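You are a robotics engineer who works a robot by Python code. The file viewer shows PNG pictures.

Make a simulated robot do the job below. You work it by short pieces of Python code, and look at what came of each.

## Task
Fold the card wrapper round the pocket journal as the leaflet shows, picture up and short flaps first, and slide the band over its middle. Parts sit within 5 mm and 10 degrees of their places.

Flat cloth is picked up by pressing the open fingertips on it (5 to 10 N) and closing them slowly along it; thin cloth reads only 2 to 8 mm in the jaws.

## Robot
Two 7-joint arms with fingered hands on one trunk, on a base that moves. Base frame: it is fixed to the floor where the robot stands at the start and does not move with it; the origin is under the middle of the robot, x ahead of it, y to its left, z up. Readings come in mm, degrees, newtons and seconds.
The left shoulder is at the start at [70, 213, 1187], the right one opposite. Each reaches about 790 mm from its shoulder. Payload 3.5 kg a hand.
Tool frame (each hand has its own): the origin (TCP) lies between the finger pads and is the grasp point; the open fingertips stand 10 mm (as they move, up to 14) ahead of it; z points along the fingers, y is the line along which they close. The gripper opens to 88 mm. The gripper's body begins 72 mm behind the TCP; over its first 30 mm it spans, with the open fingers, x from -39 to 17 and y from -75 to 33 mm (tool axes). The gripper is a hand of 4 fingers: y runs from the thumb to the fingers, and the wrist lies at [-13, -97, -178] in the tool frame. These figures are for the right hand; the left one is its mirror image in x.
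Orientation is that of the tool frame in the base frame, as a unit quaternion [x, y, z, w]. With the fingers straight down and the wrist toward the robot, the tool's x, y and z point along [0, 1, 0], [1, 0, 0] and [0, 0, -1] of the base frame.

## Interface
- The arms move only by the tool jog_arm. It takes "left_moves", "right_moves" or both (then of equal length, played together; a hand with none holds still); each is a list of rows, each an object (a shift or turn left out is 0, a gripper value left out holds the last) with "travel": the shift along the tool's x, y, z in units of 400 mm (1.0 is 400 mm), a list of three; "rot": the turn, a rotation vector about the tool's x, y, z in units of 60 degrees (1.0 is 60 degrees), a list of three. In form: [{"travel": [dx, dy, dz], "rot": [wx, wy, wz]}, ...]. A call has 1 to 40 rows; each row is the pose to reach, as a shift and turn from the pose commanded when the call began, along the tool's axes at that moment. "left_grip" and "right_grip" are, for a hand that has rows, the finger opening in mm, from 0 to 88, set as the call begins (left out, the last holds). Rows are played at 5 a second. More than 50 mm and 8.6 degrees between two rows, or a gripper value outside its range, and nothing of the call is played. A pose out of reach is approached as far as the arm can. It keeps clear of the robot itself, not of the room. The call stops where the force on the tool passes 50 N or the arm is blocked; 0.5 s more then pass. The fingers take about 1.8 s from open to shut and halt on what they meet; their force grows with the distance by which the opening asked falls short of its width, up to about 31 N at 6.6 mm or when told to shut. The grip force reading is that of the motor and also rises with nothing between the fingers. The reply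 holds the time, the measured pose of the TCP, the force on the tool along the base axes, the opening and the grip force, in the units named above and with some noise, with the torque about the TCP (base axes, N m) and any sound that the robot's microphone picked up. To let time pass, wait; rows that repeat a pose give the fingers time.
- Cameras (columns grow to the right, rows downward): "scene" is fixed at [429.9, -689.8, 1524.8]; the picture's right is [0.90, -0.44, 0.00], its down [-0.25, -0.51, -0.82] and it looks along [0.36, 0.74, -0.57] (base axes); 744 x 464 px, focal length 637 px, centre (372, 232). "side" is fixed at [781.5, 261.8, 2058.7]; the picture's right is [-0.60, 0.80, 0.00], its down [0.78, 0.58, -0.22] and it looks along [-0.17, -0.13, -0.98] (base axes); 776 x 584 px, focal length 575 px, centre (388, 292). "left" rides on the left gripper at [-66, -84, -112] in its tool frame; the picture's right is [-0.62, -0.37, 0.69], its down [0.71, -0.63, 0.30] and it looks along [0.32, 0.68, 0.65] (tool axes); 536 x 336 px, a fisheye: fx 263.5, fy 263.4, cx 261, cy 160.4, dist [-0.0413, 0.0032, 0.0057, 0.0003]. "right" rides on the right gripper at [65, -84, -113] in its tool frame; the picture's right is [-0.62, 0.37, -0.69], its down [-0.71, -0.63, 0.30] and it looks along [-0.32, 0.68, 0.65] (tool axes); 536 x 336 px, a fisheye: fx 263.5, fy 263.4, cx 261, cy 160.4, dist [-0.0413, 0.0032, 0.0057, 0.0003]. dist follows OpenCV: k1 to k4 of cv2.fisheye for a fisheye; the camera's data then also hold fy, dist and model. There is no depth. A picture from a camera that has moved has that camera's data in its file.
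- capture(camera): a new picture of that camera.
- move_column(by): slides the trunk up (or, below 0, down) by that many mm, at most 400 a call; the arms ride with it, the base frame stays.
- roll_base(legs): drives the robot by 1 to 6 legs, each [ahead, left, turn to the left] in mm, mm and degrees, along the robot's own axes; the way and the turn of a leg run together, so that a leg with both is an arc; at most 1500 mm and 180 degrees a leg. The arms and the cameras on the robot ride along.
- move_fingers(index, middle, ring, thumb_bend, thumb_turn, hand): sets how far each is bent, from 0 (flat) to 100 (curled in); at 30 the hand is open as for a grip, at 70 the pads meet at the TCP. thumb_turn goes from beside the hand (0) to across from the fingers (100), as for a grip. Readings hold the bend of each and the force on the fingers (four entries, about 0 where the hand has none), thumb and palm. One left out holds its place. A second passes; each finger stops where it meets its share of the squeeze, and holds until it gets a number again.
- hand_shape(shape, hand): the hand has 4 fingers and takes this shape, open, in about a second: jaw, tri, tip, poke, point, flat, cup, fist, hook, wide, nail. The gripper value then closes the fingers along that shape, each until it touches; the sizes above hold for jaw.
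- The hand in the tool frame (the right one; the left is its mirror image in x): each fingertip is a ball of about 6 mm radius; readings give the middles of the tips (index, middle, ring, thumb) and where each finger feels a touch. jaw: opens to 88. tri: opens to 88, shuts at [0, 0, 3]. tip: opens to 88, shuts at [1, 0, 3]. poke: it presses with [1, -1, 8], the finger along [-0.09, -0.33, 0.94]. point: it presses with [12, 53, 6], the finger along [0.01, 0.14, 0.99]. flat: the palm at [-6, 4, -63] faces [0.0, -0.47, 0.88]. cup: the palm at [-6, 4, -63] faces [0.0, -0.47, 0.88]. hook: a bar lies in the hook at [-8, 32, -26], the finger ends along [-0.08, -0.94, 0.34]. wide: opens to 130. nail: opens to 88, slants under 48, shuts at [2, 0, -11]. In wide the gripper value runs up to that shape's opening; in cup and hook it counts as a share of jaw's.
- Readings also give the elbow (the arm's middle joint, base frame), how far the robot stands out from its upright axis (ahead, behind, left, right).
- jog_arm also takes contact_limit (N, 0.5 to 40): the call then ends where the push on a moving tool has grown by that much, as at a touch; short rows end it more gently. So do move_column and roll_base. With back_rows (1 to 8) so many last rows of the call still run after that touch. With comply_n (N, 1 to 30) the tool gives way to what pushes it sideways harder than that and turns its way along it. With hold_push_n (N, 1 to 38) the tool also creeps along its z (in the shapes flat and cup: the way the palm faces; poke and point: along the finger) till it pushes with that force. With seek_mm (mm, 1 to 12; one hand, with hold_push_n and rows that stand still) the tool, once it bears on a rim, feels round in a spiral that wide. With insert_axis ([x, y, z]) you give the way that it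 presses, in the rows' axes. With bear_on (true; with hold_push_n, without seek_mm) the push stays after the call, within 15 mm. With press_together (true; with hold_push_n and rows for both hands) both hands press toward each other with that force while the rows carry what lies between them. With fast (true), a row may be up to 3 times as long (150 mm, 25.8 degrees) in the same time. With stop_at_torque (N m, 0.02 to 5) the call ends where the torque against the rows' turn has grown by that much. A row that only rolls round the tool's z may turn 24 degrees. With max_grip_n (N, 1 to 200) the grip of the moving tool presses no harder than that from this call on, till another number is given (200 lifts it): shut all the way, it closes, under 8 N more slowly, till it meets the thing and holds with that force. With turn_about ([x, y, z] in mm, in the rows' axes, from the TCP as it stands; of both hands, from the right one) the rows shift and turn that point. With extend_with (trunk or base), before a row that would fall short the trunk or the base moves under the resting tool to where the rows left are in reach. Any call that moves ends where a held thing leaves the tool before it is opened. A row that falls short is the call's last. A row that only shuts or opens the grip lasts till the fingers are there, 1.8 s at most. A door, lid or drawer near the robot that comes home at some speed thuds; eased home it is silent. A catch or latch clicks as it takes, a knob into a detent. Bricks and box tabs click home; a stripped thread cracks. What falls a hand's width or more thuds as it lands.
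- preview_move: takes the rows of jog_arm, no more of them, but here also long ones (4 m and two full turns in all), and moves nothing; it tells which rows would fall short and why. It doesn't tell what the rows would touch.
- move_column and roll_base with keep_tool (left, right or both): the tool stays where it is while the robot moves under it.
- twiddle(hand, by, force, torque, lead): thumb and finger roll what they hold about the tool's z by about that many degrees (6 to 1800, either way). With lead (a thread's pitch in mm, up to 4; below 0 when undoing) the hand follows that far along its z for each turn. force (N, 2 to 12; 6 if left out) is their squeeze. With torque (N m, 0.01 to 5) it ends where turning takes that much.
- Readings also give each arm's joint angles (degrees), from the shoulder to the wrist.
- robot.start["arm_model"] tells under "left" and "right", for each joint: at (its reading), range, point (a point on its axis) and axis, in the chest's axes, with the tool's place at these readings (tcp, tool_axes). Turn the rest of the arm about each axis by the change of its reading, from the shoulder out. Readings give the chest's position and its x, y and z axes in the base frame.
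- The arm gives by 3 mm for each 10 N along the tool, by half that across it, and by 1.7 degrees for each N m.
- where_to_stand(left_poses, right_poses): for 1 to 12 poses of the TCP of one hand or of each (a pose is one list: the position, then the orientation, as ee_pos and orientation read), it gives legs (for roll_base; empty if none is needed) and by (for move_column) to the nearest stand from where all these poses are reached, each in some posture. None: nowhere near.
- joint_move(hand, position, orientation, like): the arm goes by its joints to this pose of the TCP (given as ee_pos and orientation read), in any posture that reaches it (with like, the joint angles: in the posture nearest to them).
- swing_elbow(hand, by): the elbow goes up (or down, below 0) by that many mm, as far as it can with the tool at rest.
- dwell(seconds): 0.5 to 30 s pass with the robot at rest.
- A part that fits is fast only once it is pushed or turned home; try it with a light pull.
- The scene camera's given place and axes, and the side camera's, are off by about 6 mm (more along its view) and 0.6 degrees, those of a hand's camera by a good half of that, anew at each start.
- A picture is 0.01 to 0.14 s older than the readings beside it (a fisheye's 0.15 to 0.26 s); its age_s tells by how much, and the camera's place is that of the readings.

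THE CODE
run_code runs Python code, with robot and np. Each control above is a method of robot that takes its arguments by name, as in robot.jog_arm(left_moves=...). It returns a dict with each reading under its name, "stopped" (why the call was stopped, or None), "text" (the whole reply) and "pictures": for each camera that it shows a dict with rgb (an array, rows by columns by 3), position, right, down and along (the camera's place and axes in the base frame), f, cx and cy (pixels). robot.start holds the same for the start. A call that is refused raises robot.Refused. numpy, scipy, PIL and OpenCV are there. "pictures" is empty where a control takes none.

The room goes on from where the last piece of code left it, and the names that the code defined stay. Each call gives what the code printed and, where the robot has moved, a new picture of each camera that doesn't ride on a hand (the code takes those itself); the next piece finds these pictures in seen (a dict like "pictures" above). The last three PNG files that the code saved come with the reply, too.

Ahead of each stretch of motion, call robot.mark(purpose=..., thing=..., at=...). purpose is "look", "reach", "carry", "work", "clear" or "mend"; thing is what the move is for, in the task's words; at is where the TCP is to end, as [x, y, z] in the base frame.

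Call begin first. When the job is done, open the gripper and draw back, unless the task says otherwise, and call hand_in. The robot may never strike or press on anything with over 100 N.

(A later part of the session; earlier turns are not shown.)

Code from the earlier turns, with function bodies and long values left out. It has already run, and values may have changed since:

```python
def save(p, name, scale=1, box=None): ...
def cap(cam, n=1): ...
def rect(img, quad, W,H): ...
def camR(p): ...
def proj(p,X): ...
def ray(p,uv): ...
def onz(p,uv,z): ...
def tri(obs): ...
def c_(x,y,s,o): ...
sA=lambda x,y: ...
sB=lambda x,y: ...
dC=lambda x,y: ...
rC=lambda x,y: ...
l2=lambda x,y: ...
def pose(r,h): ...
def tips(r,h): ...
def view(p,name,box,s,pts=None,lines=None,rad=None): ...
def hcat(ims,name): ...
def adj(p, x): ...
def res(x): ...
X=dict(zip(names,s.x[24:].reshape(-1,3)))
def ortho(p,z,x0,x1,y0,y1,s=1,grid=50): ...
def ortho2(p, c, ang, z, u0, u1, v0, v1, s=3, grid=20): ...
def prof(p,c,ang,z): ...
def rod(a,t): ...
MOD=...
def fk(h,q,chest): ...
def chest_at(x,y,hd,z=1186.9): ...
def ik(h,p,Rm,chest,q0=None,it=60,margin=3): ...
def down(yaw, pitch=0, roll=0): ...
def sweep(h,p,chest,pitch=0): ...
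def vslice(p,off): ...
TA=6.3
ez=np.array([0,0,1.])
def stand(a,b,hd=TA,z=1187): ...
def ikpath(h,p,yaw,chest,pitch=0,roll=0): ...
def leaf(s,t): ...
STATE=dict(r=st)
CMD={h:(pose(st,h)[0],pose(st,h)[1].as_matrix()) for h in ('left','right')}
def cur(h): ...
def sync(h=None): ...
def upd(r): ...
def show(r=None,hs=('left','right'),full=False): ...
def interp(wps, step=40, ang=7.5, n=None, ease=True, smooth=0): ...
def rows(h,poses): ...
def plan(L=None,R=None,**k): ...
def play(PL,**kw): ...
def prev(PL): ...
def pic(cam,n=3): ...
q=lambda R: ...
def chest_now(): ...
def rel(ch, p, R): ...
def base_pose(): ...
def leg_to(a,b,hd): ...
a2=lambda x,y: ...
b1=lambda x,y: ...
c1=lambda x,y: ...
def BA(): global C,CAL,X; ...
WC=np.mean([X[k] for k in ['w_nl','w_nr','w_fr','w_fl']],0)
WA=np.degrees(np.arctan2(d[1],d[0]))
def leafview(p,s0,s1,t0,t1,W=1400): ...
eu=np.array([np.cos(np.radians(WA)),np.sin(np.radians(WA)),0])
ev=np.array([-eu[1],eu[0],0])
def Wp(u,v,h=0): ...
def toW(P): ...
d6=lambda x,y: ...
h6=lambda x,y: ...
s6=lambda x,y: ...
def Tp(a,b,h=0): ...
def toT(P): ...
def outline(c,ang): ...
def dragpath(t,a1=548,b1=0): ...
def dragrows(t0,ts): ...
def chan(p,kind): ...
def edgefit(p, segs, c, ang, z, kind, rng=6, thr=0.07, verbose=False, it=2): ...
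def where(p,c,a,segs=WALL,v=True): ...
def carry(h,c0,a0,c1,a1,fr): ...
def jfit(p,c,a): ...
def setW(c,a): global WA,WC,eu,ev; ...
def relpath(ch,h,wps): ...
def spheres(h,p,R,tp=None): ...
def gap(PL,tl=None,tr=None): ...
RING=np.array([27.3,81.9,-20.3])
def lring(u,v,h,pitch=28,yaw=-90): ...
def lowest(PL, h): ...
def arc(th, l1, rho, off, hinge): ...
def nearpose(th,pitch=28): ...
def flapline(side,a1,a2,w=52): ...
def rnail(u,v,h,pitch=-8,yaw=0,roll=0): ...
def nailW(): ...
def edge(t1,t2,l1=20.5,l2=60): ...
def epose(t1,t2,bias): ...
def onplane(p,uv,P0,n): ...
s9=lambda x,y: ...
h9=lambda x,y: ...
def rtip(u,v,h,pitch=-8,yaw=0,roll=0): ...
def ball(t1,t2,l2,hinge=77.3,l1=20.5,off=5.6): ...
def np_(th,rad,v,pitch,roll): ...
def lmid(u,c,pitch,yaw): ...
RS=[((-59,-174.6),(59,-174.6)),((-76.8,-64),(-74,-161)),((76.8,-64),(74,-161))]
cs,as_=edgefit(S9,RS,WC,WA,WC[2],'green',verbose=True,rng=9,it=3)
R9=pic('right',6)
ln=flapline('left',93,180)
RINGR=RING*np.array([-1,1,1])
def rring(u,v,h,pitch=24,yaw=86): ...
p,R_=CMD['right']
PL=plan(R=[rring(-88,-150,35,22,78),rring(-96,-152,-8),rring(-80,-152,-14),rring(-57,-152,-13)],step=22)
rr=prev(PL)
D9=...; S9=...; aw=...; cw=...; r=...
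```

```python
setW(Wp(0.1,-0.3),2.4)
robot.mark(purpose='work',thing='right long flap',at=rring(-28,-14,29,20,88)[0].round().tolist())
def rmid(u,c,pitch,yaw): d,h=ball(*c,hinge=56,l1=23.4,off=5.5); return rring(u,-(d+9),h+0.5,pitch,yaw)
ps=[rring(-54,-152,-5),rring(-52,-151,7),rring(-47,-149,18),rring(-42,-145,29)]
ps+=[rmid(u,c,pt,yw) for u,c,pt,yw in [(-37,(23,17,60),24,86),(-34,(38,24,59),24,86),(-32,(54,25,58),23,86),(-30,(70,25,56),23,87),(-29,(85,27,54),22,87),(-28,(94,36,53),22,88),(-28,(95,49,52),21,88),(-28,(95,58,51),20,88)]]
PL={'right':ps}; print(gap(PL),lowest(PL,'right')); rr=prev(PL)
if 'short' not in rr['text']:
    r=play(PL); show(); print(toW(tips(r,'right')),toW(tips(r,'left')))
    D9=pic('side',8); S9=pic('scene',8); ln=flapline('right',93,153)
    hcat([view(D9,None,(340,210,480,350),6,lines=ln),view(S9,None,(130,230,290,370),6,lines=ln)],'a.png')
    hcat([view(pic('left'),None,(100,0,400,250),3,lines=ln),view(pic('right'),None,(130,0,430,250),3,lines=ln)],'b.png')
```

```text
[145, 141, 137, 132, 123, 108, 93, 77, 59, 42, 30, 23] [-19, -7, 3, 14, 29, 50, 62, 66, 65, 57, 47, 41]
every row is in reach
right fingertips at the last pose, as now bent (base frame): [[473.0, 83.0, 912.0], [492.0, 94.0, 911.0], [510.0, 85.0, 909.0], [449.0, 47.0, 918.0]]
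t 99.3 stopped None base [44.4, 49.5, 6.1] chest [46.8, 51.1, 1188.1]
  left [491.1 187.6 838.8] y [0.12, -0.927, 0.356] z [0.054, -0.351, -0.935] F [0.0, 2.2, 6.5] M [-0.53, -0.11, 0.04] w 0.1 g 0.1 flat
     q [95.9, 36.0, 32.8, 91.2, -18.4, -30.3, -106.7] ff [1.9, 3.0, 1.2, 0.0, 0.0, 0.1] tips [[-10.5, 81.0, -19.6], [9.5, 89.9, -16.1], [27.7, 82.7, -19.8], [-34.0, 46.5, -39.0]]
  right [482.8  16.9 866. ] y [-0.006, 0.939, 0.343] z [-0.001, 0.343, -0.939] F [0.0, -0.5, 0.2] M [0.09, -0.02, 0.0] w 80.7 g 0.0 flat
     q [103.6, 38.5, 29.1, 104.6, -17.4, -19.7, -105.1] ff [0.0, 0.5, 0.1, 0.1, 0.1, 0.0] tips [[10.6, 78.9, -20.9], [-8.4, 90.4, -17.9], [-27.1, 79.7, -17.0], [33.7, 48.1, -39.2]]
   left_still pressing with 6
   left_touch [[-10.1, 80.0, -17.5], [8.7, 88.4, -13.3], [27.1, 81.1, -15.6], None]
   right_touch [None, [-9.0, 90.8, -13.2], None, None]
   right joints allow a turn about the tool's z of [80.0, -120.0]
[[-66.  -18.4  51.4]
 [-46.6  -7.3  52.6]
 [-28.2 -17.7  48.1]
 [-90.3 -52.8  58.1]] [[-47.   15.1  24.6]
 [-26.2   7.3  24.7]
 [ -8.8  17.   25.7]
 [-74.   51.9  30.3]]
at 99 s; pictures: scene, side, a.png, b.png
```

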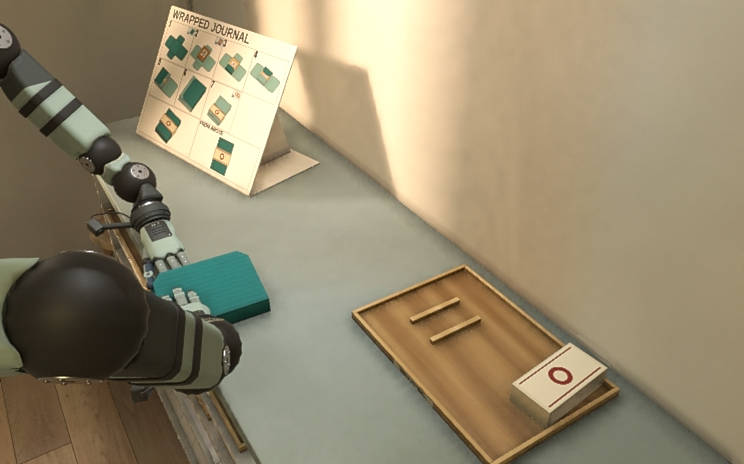

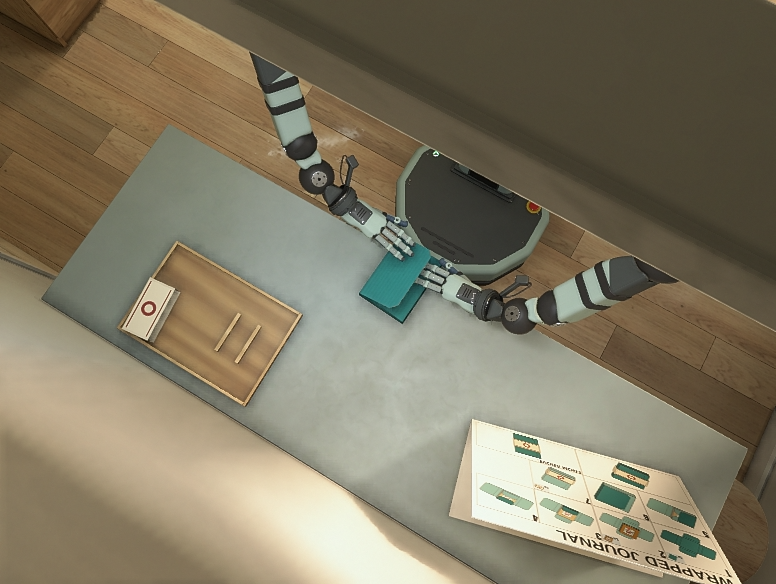

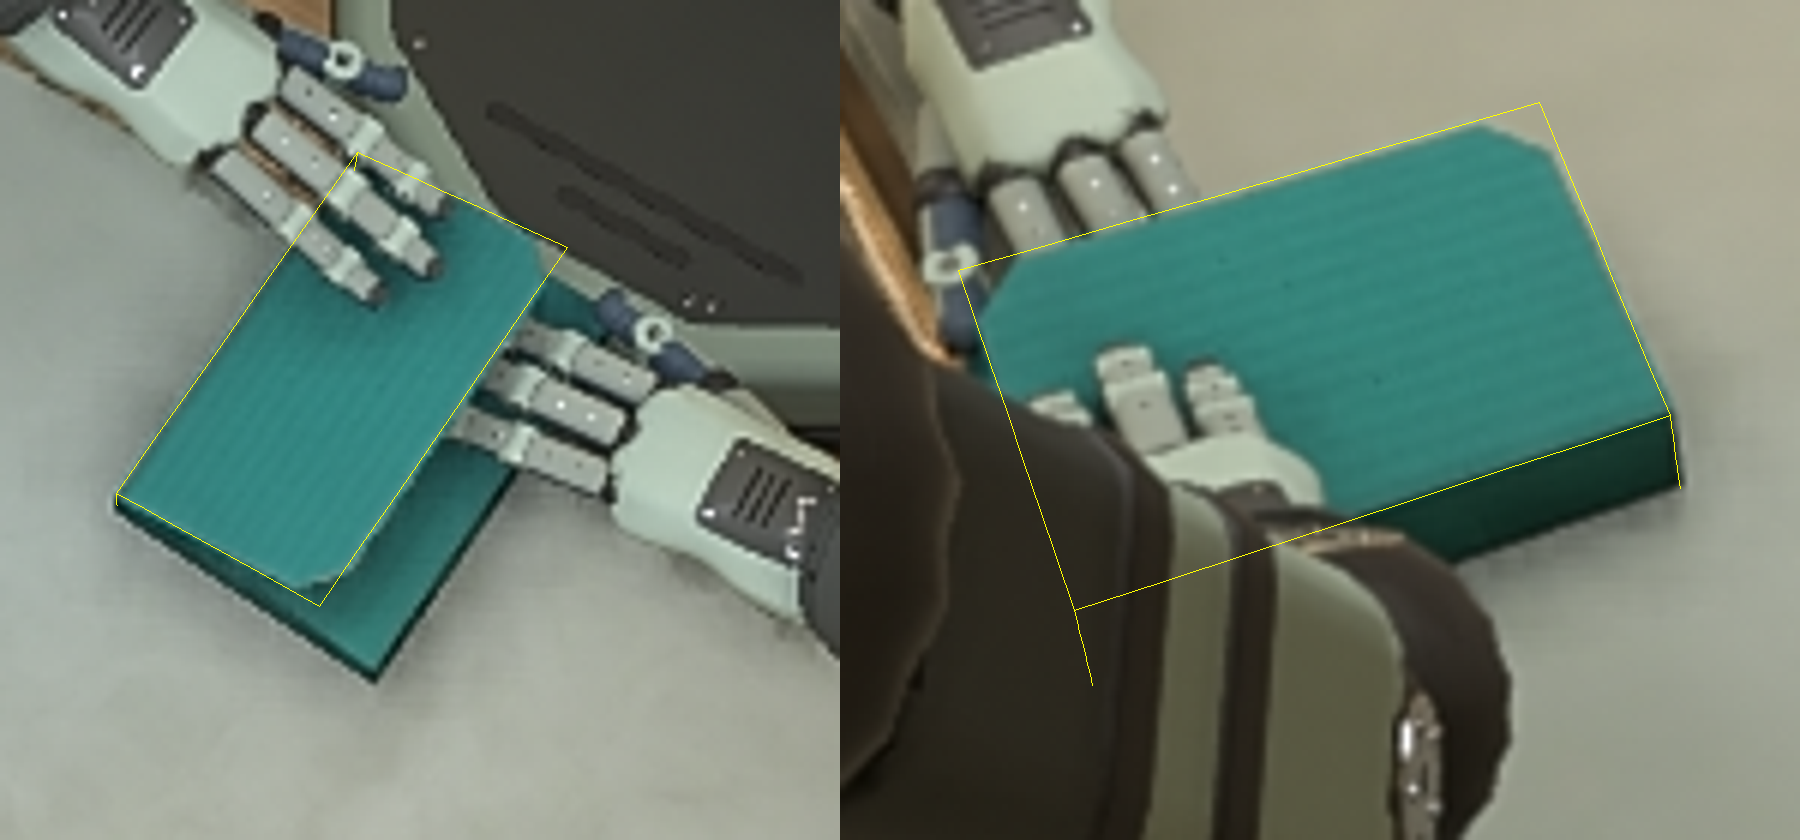

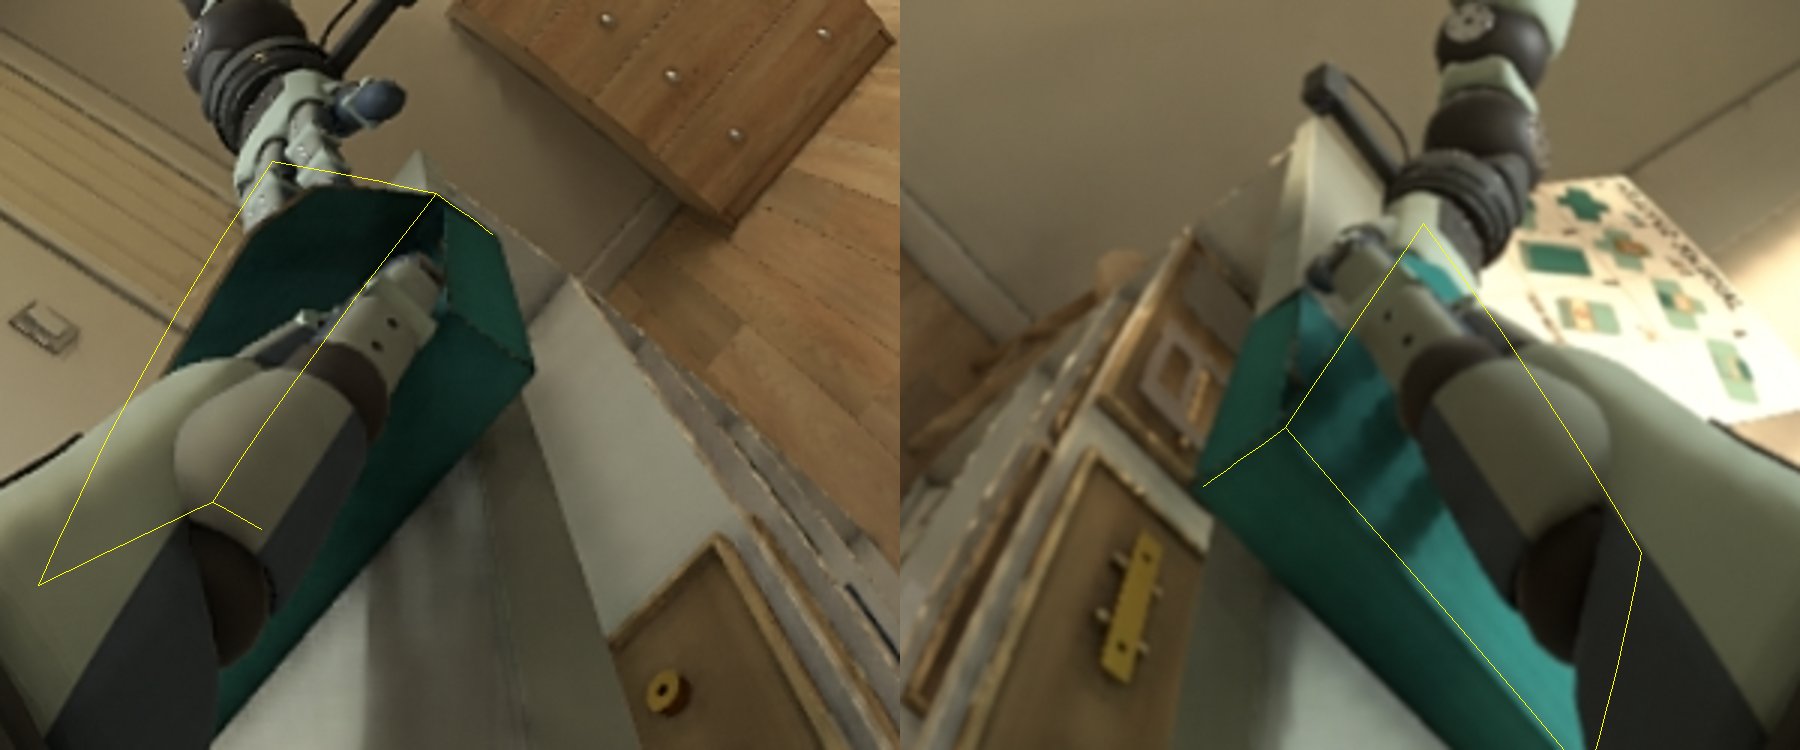

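```python
sync('left'); pl,Rl=CMD['left']; pr,Rr=CMD['right']
Ls=[(0,0,7),(0,6,13.5),(0,24,15),(2,48,18),(10,72,28),(24,84,42),(36,88,52)]
Rs=[(0,0),(0,0),(0.3,-1.5),(1.2,-5),(2.3,-10.5),(3,-15.5),(3.3,-19)]
PL={'left':[(pl+u*eu+v*ev+h*ez,Rl@rod([1,0,0],np.radians(max(0,i-3)*2.5))) for i,(u,v,h) in enumerate(Ls)],'right':[(pr+v*ev+h*ez,Rr) for v,h in Rs]}; print(gap(PL))
r=play(PL); show(); print(toW(tips(r,'right')),toW(tips(r,'left')))
p,R_=CMD['right']
r=play({'right':[(p-2.5*ez,R_)]+[(p-4.5*ez,R_)]*3},hold_push_n=4,bear_on=True); show(hs=['right']); print(toW(tips(r,'right')))
D9=pic('side',8); S9=pic('scene',8); ln=flapline('right',93,180)+flapline('left',93,180)
hcat([view(D9,None,(340,210,480,350),6,lines=ln),view(S9,None,(130,230,290,370),6,lines=ln)],'a.png')
hcat([view(pic('left'),None,(150,0,450,250),3),view(pic('right'),None,(130,0,430,250),3)],'b.png')
```

```text
[19, 21, 34, 55, 77, 94, 102]
t 101.2 stopped None base [44.4, 49.5, 6.1] chest [46.8, 50.4, 1189.0]
  left [522.7 276.4 887.4] y [0.129, -0.968, 0.213] z [0.032, -0.211, -0.977] F [0.1, -0.2, -0.2] M [-0.03, 0.02, -0.02] w 0.1 g 0.0 flat
     q [109.0, 38.4, 25.8, 86.1, -12.3, -42.2, -103.8] ff [0.0, 0.0, 0.1, 0.0, 0.0, 0.1] tips [[-10.5, 81.0, -19.6], [9.4, 89.0, -16.4], [28.3, 81.6, -20.0], [-34.0, 46.5, -39.0]]
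  right [483.5  19.1 847.1] y [-0.004, 0.939, 0.343] z [-0.001, 0.343, -0.939] F [-0.2, -0.6, 0.1] M [0.05, 0.01, -0.02] w 80.7 g 0.0 flat
     q [100.1, 37.0, 29.4, 102.2, -18.8, -19.2, -105.8] ff [0.1, 0.0, 0.8, 0.1, 0.1, 0.0] tips [[10.6, 78.9, -20.9], [-9.1, 89.4, -17.0], [-27.0, 80.9, -17.9], [33.7, 48.1, -39.2]]
   right_touch [None, None, [-27.4, 79.5, -13.5], None]
   left joints allow a turn about the tool's z of [130.0, -310.0]
   right joints allow a turn about the tool's z of [80.0, -120.0]
[[-65.  -16.2  32.5]
 [-44.9  -5.8  32.5]
 [-27.4 -14.7  30.4]
 [-89.5 -50.5  39.2]] [[-10.8  96.3  62.6]
 [  9.8  89.6  61.2]
 [ 27.9  99.3  63.3]
 [-37.7 131.8  74.1]]
t 102.5 stopped None base [44.4, 49.5, 6.1] chest [46.4, 50.7, 1189.0]
  right [484.2  19.8 843.5] y [-0.004, 0.937, 0.348] z [0.001, 0.348, -0.937] F [-0.7, -0.3, 1.4] M [0.18, -0.01, 0.01] w 80.7 g 0.1 flat
     q [99.2, 36.8, 29.5, 101.4, -19.5, -19.3, -106.1] ff [0.5, 0.1, 1.5, 0.0, 0.0, 0.0] tips [[10.1, 81.5, -20.5], [-9.0, 88.9, -17.5], [-27.4, 81.7, -20.3], [33.7, 48.1, -39.2]]
   left_mean force [-0.27, -0.31, -0.28]
   right_mean force [-0.44, -0.31, 2.89]
   right_still pressing with 4
   right_touch [[10.3, 79.3, -15.6], None, [-26.7, 79.4, -15.1], None]
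   right joints allow a turn about the tool's z of [80.0, -120.0]
[[-63.8 -13.3  29.9]
 [-44.4  -6.   29.7]
 [-26.3 -14.5  29.9]
 [-88.8 -50.2  35.7]]
at 103 s; pictures: scene, side, a.png, b.png
```

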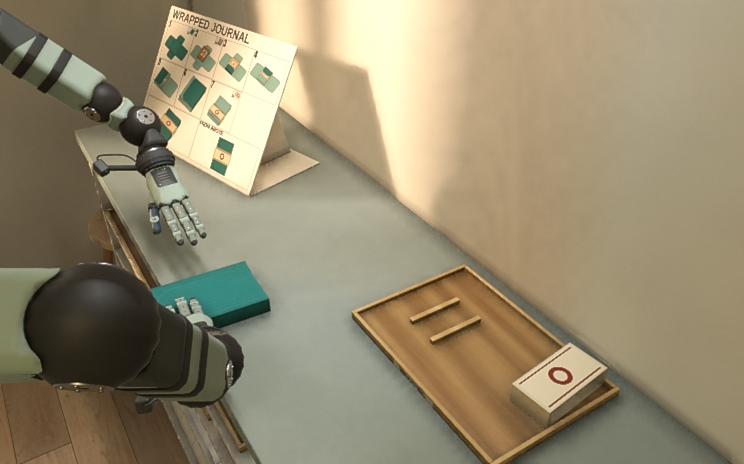

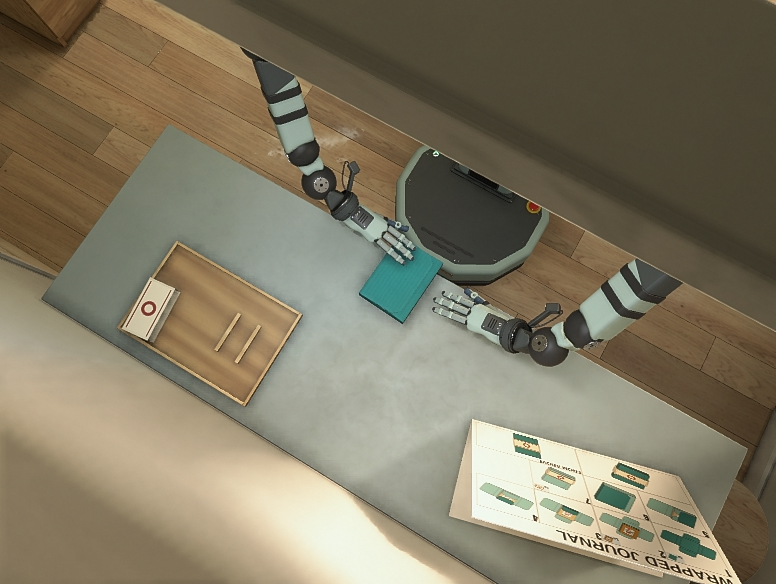

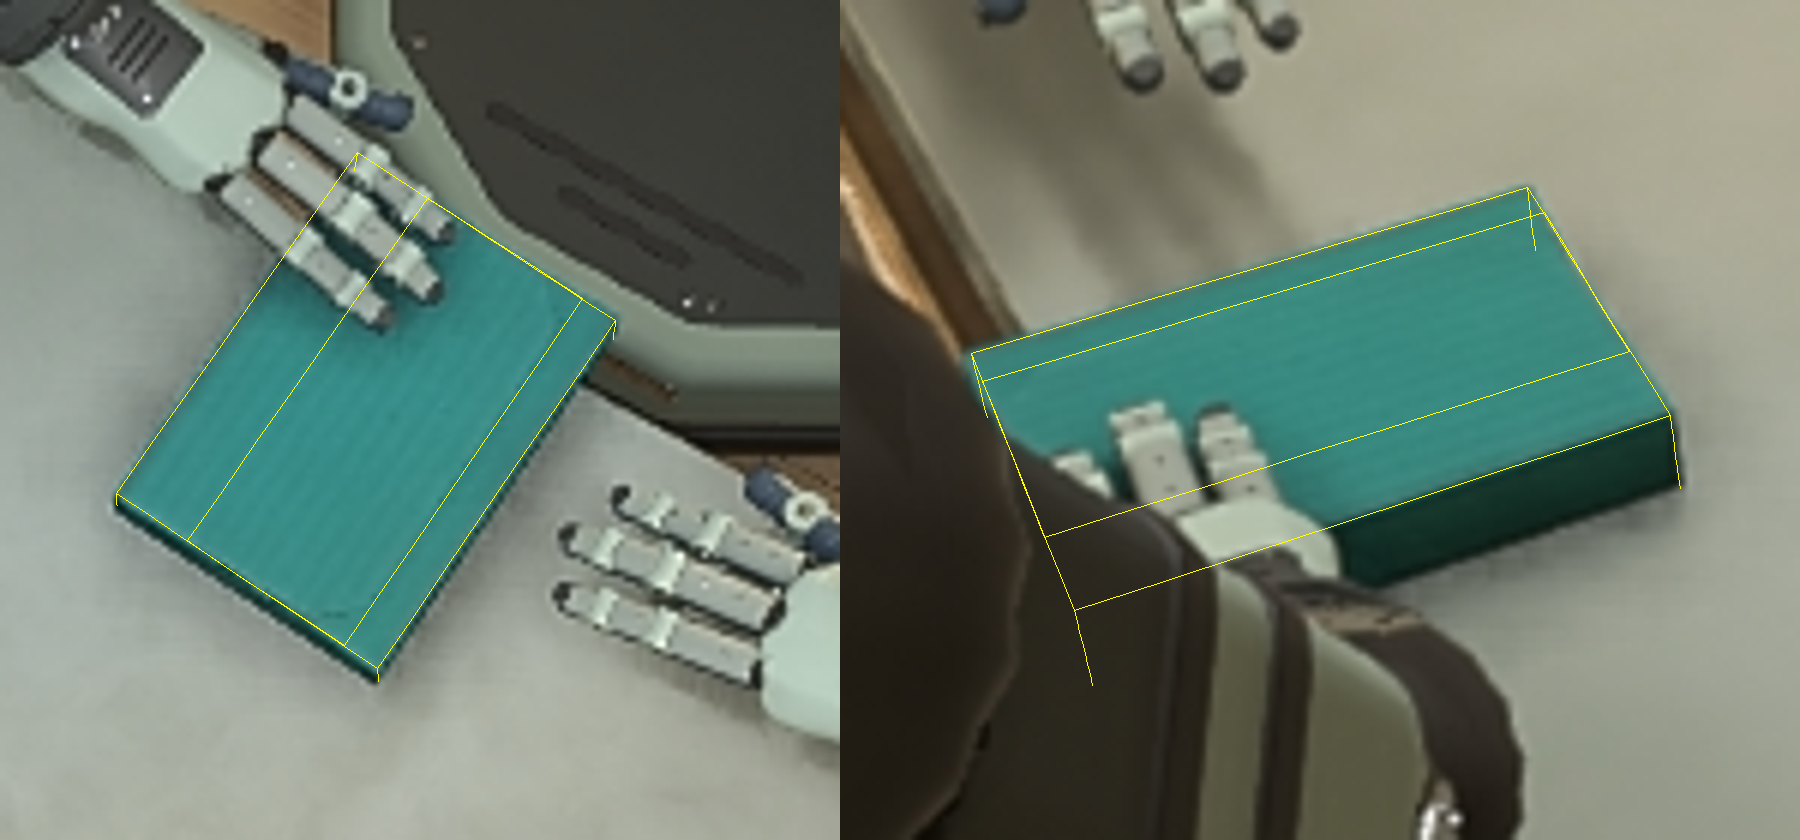

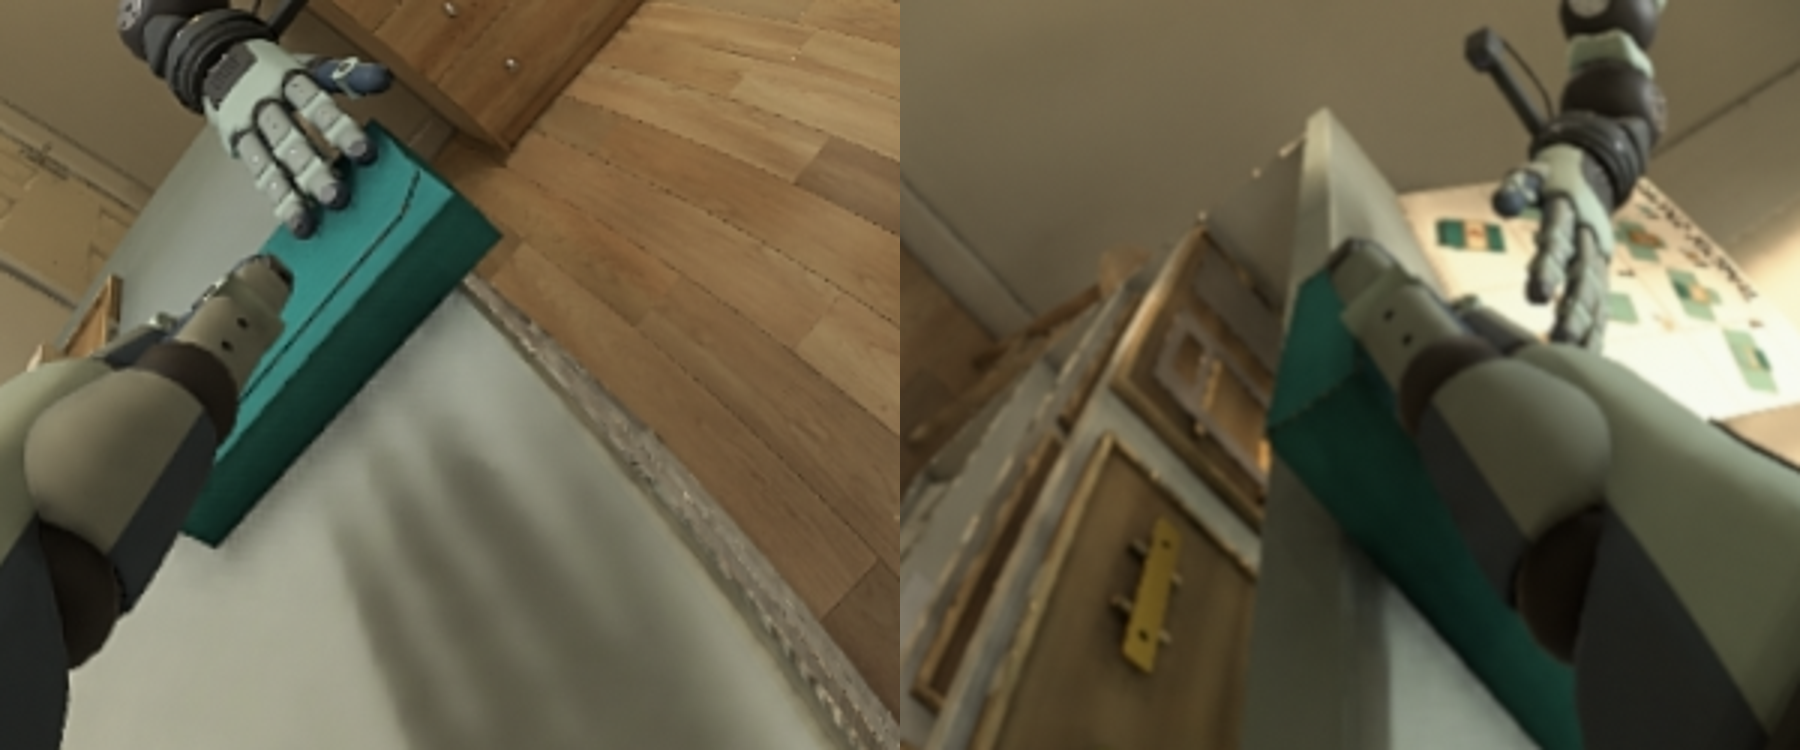

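```python
robot.mark(purpose='reach',thing='folded wrapper (hold it shut)',at=Wp(74,68,24).round().tolist())
r=upd(robot.hand_shape(shape='point',hand='left')); sync('left'); show(hs=['left']); print(toW(tips(r,'left')))
PT=np.array(r['left_fingertips'][0])
def lpt(u,v,h,pitch=8,yaw=-90): R_=down(WA+yaw,pitch); return (Wp(u,v,h)-R_@PT,R_)
PL=plan(L=[lpt(58,40,48),lpt(61,18,40),lpt(61,17,33)],step=18,smooth=1); print(gap(PL),lowest(PL,'left')); rr=prev(PL)
if 'short' not in rr['text']:
    r=play(PL); p,R_=CMD['left']
    r=play({'left':[(p-2*ez,R_)]+[(p-3.5*ez,R_)]*3},hold_push_n=4,bear_on=True); show(); print(toW(tips(r,'left')))
    D9=pic('side',8); S9=pic('scene',8); ln=flapline('right',93,180)+flapline('left',93,180)
    hcat([view(D9,None,(340,220,490,370),6,lines=ln),view(S9,None,(130,200,290,360),5.5,lines=ln)],'a.png')
    view(pic('left'),'b.png',(0,0,536,336),2.5,lines=ln)
```

```text
t 103.4 stopped None base [44.4, 49.5, 6.1] chest [46.4, 50.7, 1189.1]
  left [522.5 275.2 888.9] y [0.129, -0.968, 0.213] z [0.032, -0.211, -0.977] F [-0.1, -0.7, -0.9] M [0.01, 0.02, -0.01] w 0.1 g 0.1 point
     q [109.1, 38.5, 25.7, 86.2, -12.3, -42.2, -103.9] ff [0.1, 0.1, 0.0, 0.0, 0.0, 0.0] tips [[-11.8, 55.2, -1.2], [8.4, -7.4, -44.2], [20.6, -9.5, -47.4], [-15.2, 27.6, -22.5]]
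   right_still pressing with 4
   right_touch [[10.0, 79.1, -16.6], [-8.4, 87.6, -12.2], None, None]
[[-14.2 116.2  40.6]
 [ -0.6 188.1  69.3]
 [ 11.3 191.9  72. ]
 [-20.5 147.2  55.5]]
[106, 100, 94, 89, 86, 85, 84, 81, 79] [34, 35, 36, 37, 38, 39, 38, 33, 26]
every row is in reach
left fingertips at the last pose, as now bent (base frame): [[597.0, 126.0, 894.0], [614.0, 195.0, 927.0], [627.0, 198.0, 930.0], [592.0, 156.0, 912.0]]
t 107.0 stopped None base [44.4, 49.5, 6.1] chest [46.4, 50.1, 1189.1]
  left [607.2 178.9 880.4] y [0.034, -0.988, 0.152] z [0.003, -0.152, -0.988] F [-0.4, 0.4, 4.1] M [-0.19, 0.04, -0.03] w 0.0 g 0.1 point
     q [96.4, 16.5, 36.1, 57.8, -10.9, -50.8, -94.2] ff [4.0, 0.0, 0.0, 0.1, 0.0, 0.1] tips [[-12.2, 53.6, -0.9], [7.1, -6.3, -47.8], [21.2, -8.4, -52.6], [-15.2, 25.9, -22.2]]
  right [482.3  18.  841.4] y [-0.002, 0.939, 0.343] z [-0.0, 0.343, -0.939] F [0.9, -0.3, 3.0] M [0.18, 0.04, -0.03] w 80.4 g 0.0 flat
     q [99.1, 36.8, 29.4, 101.4, -19.5, -19.3, -106.0] ff [0.6, 1.6, 0.0, 0.0, 0.0, 0.1] tips [[9.7, 80.8, -22.2], [-8.5, 89.2, -18.6], [-27.3, 84.1, -22.2], [33.7, 48.1, -39.2]]
   left_mean force [-0.54, 0.58, 3.91]
   left_still pressing with 4
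   left_touch [[-12.0, 53.1, 3.4], None, None, None]
   right_mean force [0.32, 0.05, 2.75]
   right_still pressing with 4
   right_touch [[10.4, 78.8, -16.6], [-9.6, 87.6, -14.0], None, None]
   left joints allow a turn about the tool's z of [30.0, -170.0]
[[60.7 18.2 28.2]
 [80.6 84.4 65.5]
 [94.8 87.  69.9]
 [58.  48.8 45.1]]
at 107 s; pictures: scene, side, a.png, b.png
```

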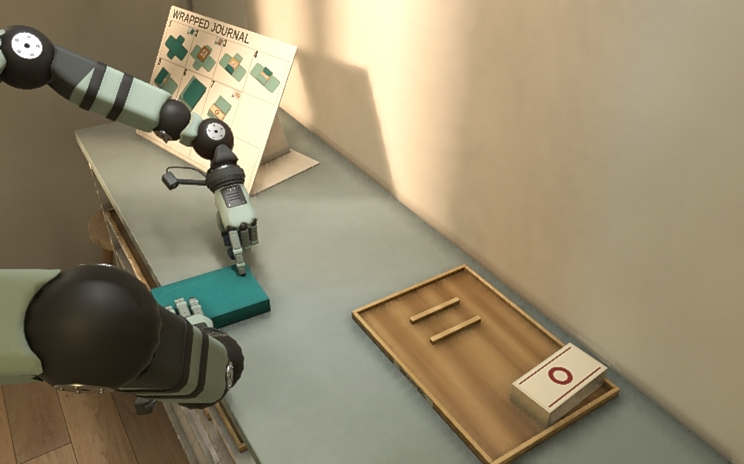

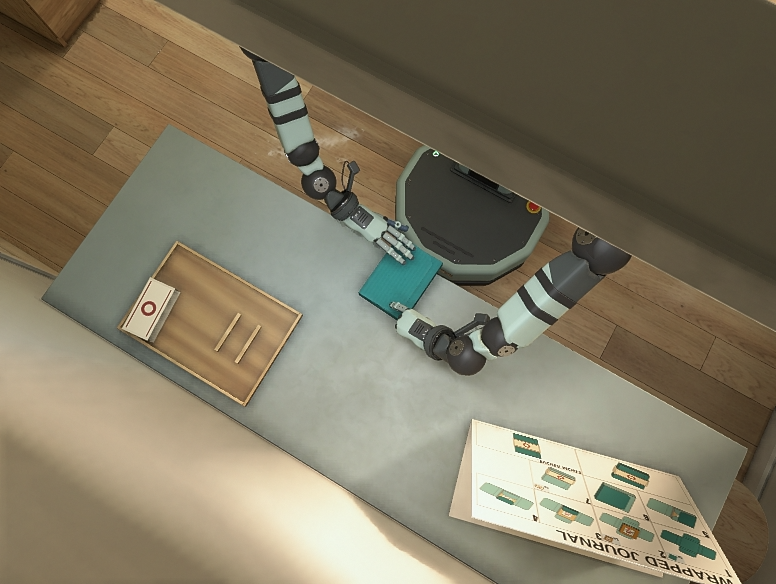

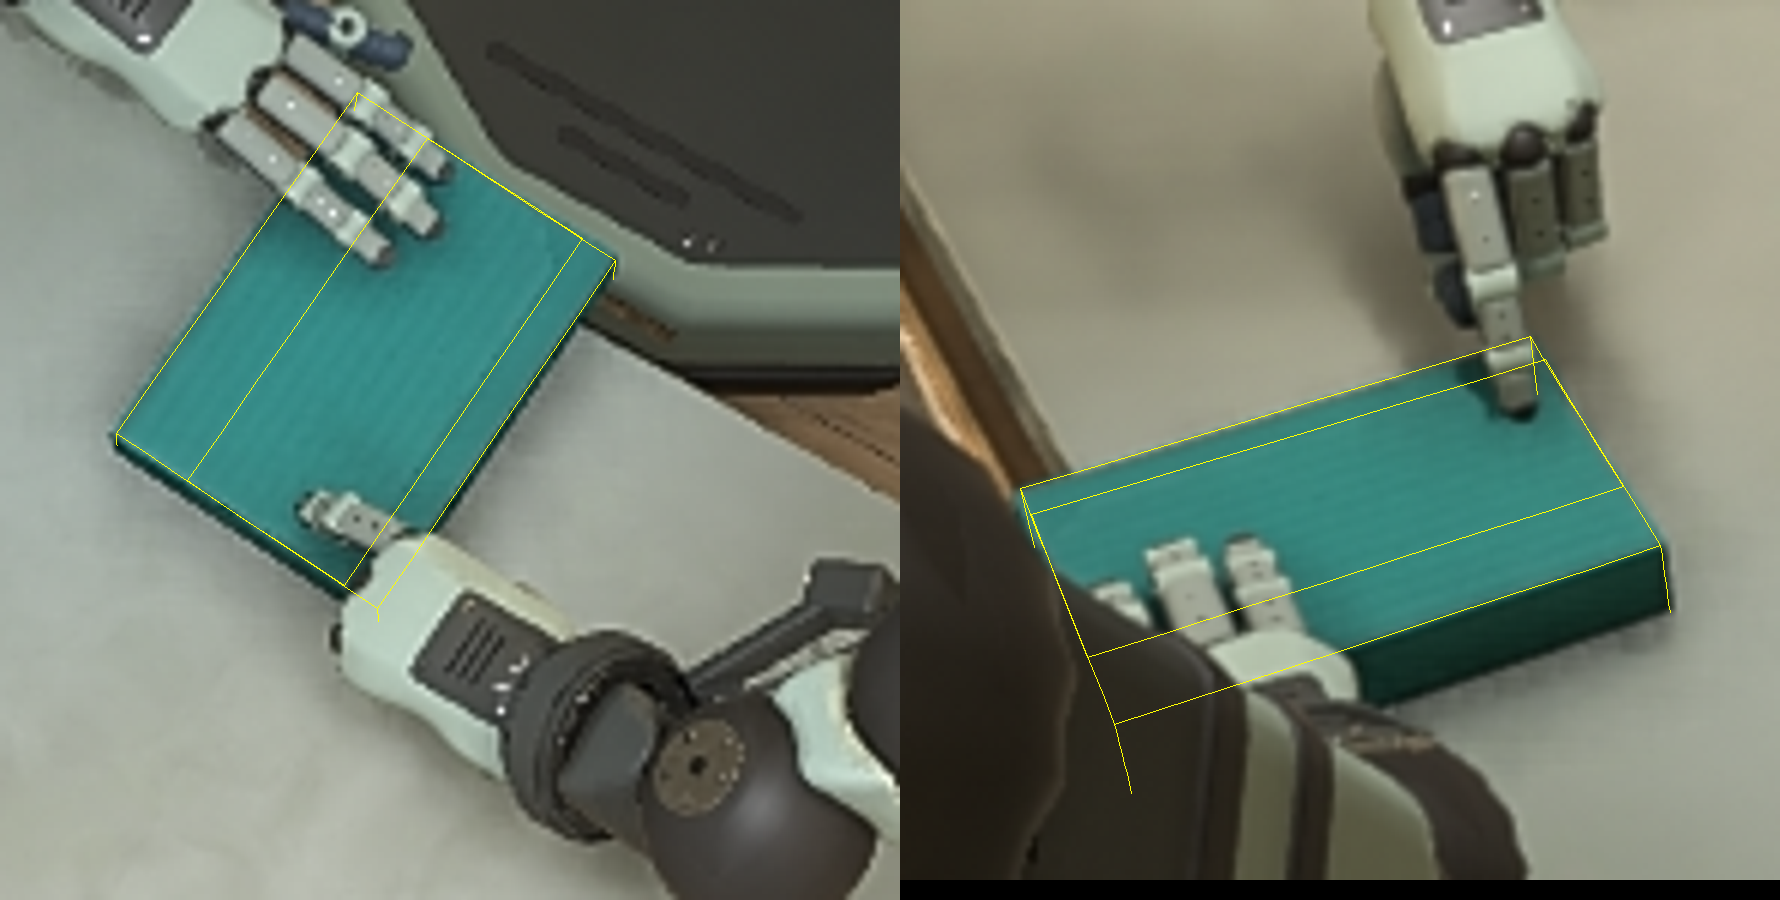

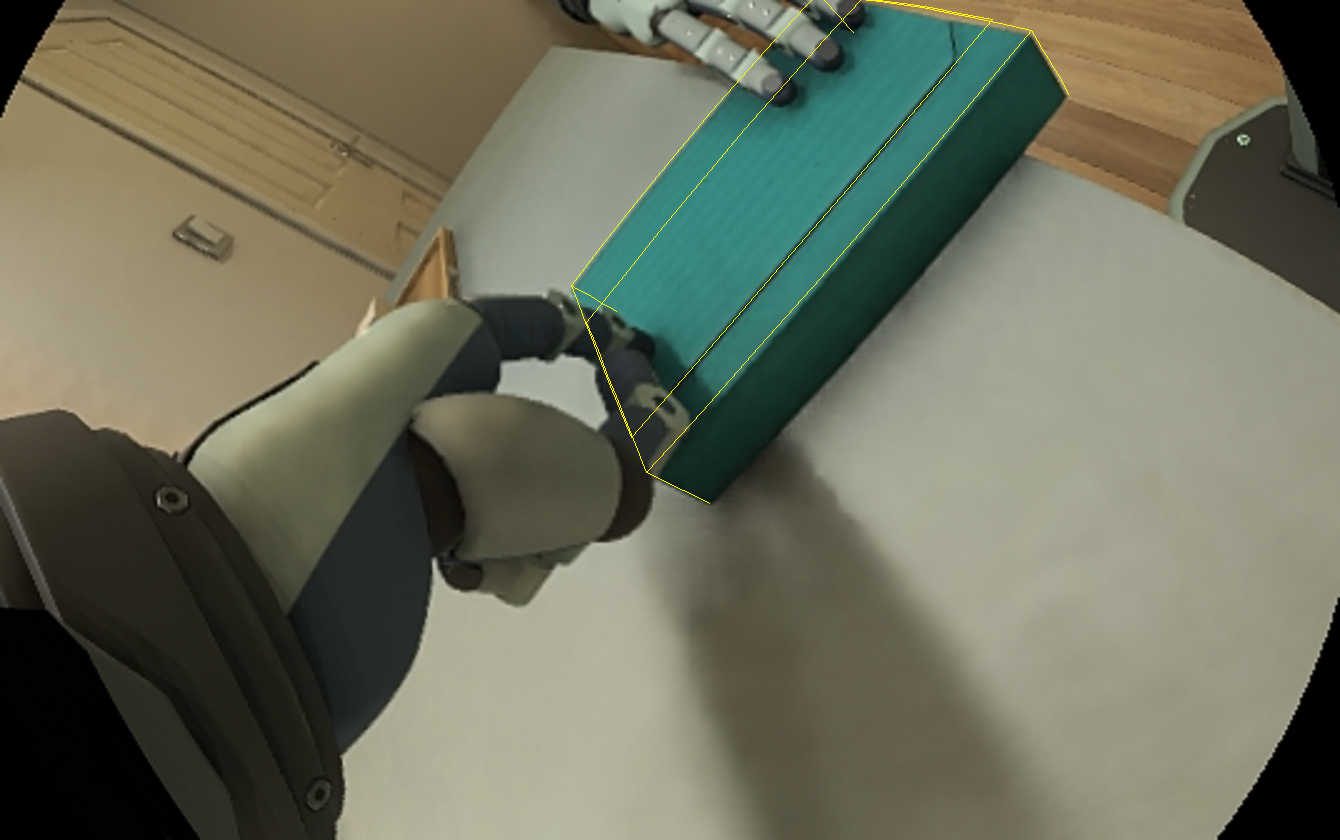

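```python
BC=np.mean([X[k] for k in ['b_nl','b_nr','b_fl','b_fr']],0); d=X['b_fl']+X['b_fr']-X['b_nl']-X['b_nr']; BA_=np.degrees(np.arctan2(d[1],d[0])); print(BC,BA_,toT(BC))
Rb=down(BA_); BG=BC-11*ez; Rs_=down(WA+90)
def test(a,b,hd,z=1187):
    ch=stand(a,b,hd,z); print('stand',a,b,hd,z)
    w=[(Tp(620,-200,130),down(50,8)),(BG+50*ez,Rb),(BG,Rb),(BG+50*ez,Rb),(Tp(600,-200,90),down(55)),(Wp(-140,-60,40),down(85)),(Wp(-130,0,17),Rs_),(Wp(-60,0,17),Rs_),(Wp(-8,0,17),Rs_)]
    t=robot.preview_move(right_moves=rows('right',relpath(ch,'right',w)))['text']; print('  ',t.split('\n')[0])
    q=np.array(STATE['r']['right_joint angles'])
    for p,R_ in [w[2],w[6],w[8]]:
        q_,e,_=ik('right',p,R_,ch,MOD['right']['at']); print('   ',q_.round(),round(e,1))
    q_,e,_=ik('left',*cur('left'),ch,STATE['r']['left_joint angles']); print('   L',q_.round(),round(e,1))
for s_ in [(185,-10,TA),(170,-40,TA),(150,-40,14),(150,-80,TA)]: test(*s_)
```

```text
[ 902.4 -271.   897.1] 12.565404287077746 [ 867.2 -368.4   35.8]
stand 185 -10 6.3 1187
   right hand would fall short: row 10, 11 (row 10: joint 4 at its end (1 is at the shoulder); short by 106.0 mm and 11.0 degrees; another posture of the arm reaches the last pose; with extend_with the robot looks for a place from which the rows are in reach)
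    [100.  28.  23.  48.   6. -20. -42.] 0.0
    [110.   1.  48. 135.  11.  30. -67.] 0.0
    [113.   7.  41. 116.   4.   5. -77.] 0.0
   L [ 114.   32.   22.  100.  -11.  -31. -105.] 0.1
stand 170 -40 6.3 1187
   every row is in reach
    [ 98.  24.  24.  45.   8. -21. -39.] 0.1
    [112.  -4.  49. 128.  10.  25. -63.] 0.0
    [112.   2.  42. 109.   4.   2. -73.] 0.0
   L [ 113.   34.   21.   96.  -12.  -37. -106.] 0.0
stand 150 -40 14 1187
   right hand would fall short: row 10 (row 10: joint 4 at its end (1 is at the shoulder); short by 71.0 mm and 7.0 degrees; another posture of the arm reaches the last pose; with extend_with the robot looks for a place from which the rows are in reach)
    [100.  33.  22.  48.   7. -20. -40.] 0.0
    [112.   4.  45. 131.   9.  27. -64.] 0.0
    [113.  10.  38. 112.   3.   4. -74.] 0.0
   L [ 106.   22.   28.   81.  -13.  -44. -102.] 0.0
stand 150 -80 6.3 1187
   every row is in reach
    [ 94.  17.  25.  36.  10. -24. -36.] 0.0
    [114. -11.  50. 119.   9.  19. -59.] 0.3
    [111.  -5.  43.  99.   4.  -2. -69.] 0.0
   L [ 112.   36.   19.   88.  -13.  -45. -108.] 0.0
at 107 s; pictures: scene, side
```

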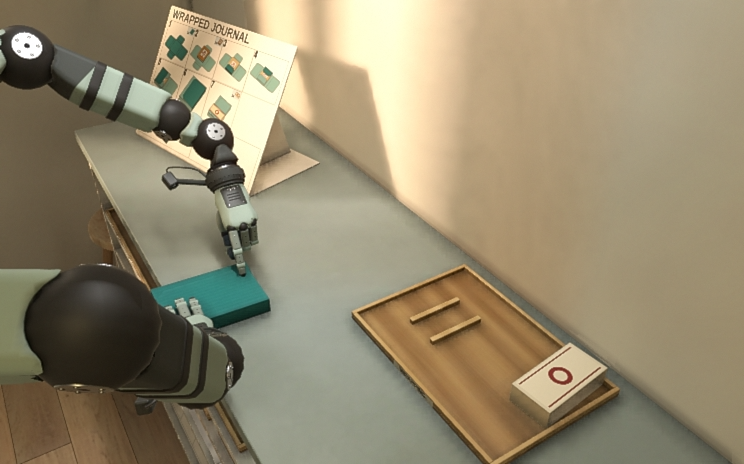

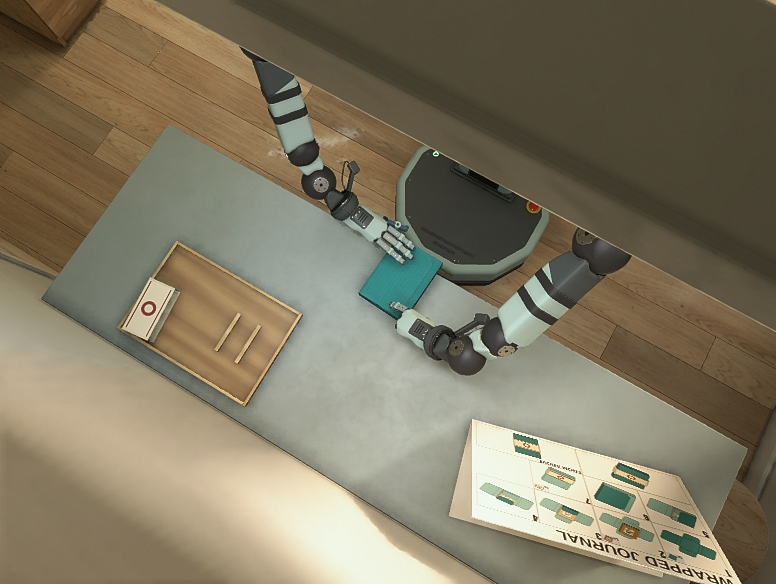

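```python
robot.mark(purpose='reach',thing='band',at=BG.round().tolist())
sync('right'); p,R_=CMD['right']
PL=plan(R=[(p+22*ez-10*ev,R_),(Tp(540,-130,70),down(62,12)),(Tp(630,-215,125),down(30,2))],step=35,smooth=1); print(len(PL['right']),gap(PL),lowest(PL,'right')); rr=prev(PL)
assert 'short' not in rr['text']
r=play(PL); r=upd(robot.hand_shape(shape='wide',hand='right')); show()
PKG=[((-78,56.3),(78,56.3)),((-78,-56.3),(78,-56.3)),((-78,56.3),(-78,-56.3)),((78,56.3),(78,-56.3))]
D9=pic('side',8); S9=pic('scene',8)
lg=leg_to(158,-60,TA); print(lg)
r=upd(robot.roll_base(legs=[lg],keep_tool='left')); sync(); show(); print(toW(tips(r,'left')))
D10=pic('side',8); S10=pic('scene',8)
hcat([ortho2(D9,WC,WA,WC[2]+23,-110,110,-90,90,4,10)[0],ortho2(D10,WC,WA,WC[2]+23,-110,110,-90,90,4,10)[0]],'a.png')
Bq=[X[k] for k in ['b_nl','b_nr','b_fr','b_fl','b_nl']]
view(pic('right',6),'b.png',(0,0,536,336),2.5,lines=[Bq])
view(pic('left',6),'c.png',(0,0,536,336),2.5,lines=ln)
```

```text
11 [83, 83, 90, 101, 120, 143, 164, 190, 218, 239, 255] [35, 52, 66, 79, 91, 102, 111, 119, 127, 134, 139]
every row is in reach
right fingertips at the last pose, as now bent (base frame): [[715.0, -94.0, 1011.0], [731.0, -106.0, 1007.0], [736.0, -125.0, 1011.0], [674.0, -90.0, 1027.0]]
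t 110.8 stopped None base [44.4, 49.5, 6.1] chest [47.5, 49.5, 1187.2]
  left [608.1 177.5 880.1] y [0.036, -0.988, 0.152] z [0.005, -0.151, -0.988] F [-0.7, 0.5, 4.5] M [-0.27, 0.03, 0.01] w 0.0 g 0.0 point
     q [96.7, 16.6, 36.1, 57.9, -10.9, -50.9, -94.1] ff [4.8, 0.1, 0.1, 0.0, 0.0, 0.1] tips [[-10.7, 53.3, 0.0], [7.1, -6.3, -47.8], [21.2, -8.4, -52.6], [-15.2, 25.9, -22.2]]
  right [ 649.9 -144.1  985.7] y [0.863, 0.504, 0.037] z [0.034, 0.015, -0.999] F [0.5, 0.1, 0.1] M [0.0, -0.04, 0.01] w 109.0 g 0.1 wide
     q [131.6, 40.7, 26.2, 97.1, 17.5, -6.5, -56.3] ff [0.1, 0.0, 0.0, 0.0, 0.0, 0.0] tips [[5.3, 69.8, -11.6], [-9.6, 73.0, -11.5], [-24.3, 71.3, -15.1], [7.2, -62.5, -7.1]]
   left_still pressing with 4
   left_touch [[-10.5, 52.0, 3.2], None, None, None]
[105.5710245795948, -103.7695273237016, 0.23821121127135925]
t 114.9 stopped None base [156.8, -43.8, 6.2] chest [161.2, -45.0, 1187.3]
  left [605.8 179.  881.2] y [0.042, -0.988, 0.152] z [0.003, -0.152, -0.988] F [-0.6, -0.3, 3.8] M [-0.19, -0.01, 0.04] w 80.5 g 0.1 point
     q [113.7, 34.6, 18.7, 92.3, -13.8, -40.1, -106.2] ff [2.8, 0.0, 0.0, 0.0, 0.0, 0.0] tips [[-11.2, 52.9, -0.9], [7.1, -6.3, -47.8], [21.2, -8.4, -52.6], [-15.2, 25.9, -22.2]]
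  right [ 766.6 -233.4  986.9] y [0.862, 0.506, 0.037] z [0.034, 0.015, -0.999] F [0.3, -0.5, 0.1] M [-0.04, -0.01, 0.0] w 129.7 g 0.1 wide
     q [131.6, 40.7, 26.2, 97.0, 17.5, -6.5, -56.2] ff [0.0, 0.0, 0.0, 0.1, 0.1, 0.0] tips [[5.3, 69.8, -11.6], [-8.9, 71.2, -11.2], [-22.9, 70.8, -14.9], [0.2, -71.3, -13.0]]
   left_still pressing with 4
   left_touch [[-11.6, 51.8, 4.1], None, None, None]
[[60.8 18.9 28.9]
 [79.2 84.6 66.3]
 [93.3 87.4 70.6]
 [56.8 48.9 45.9]]
at 115 s; pictures: scene, side, a.png, b.png, c.png
```

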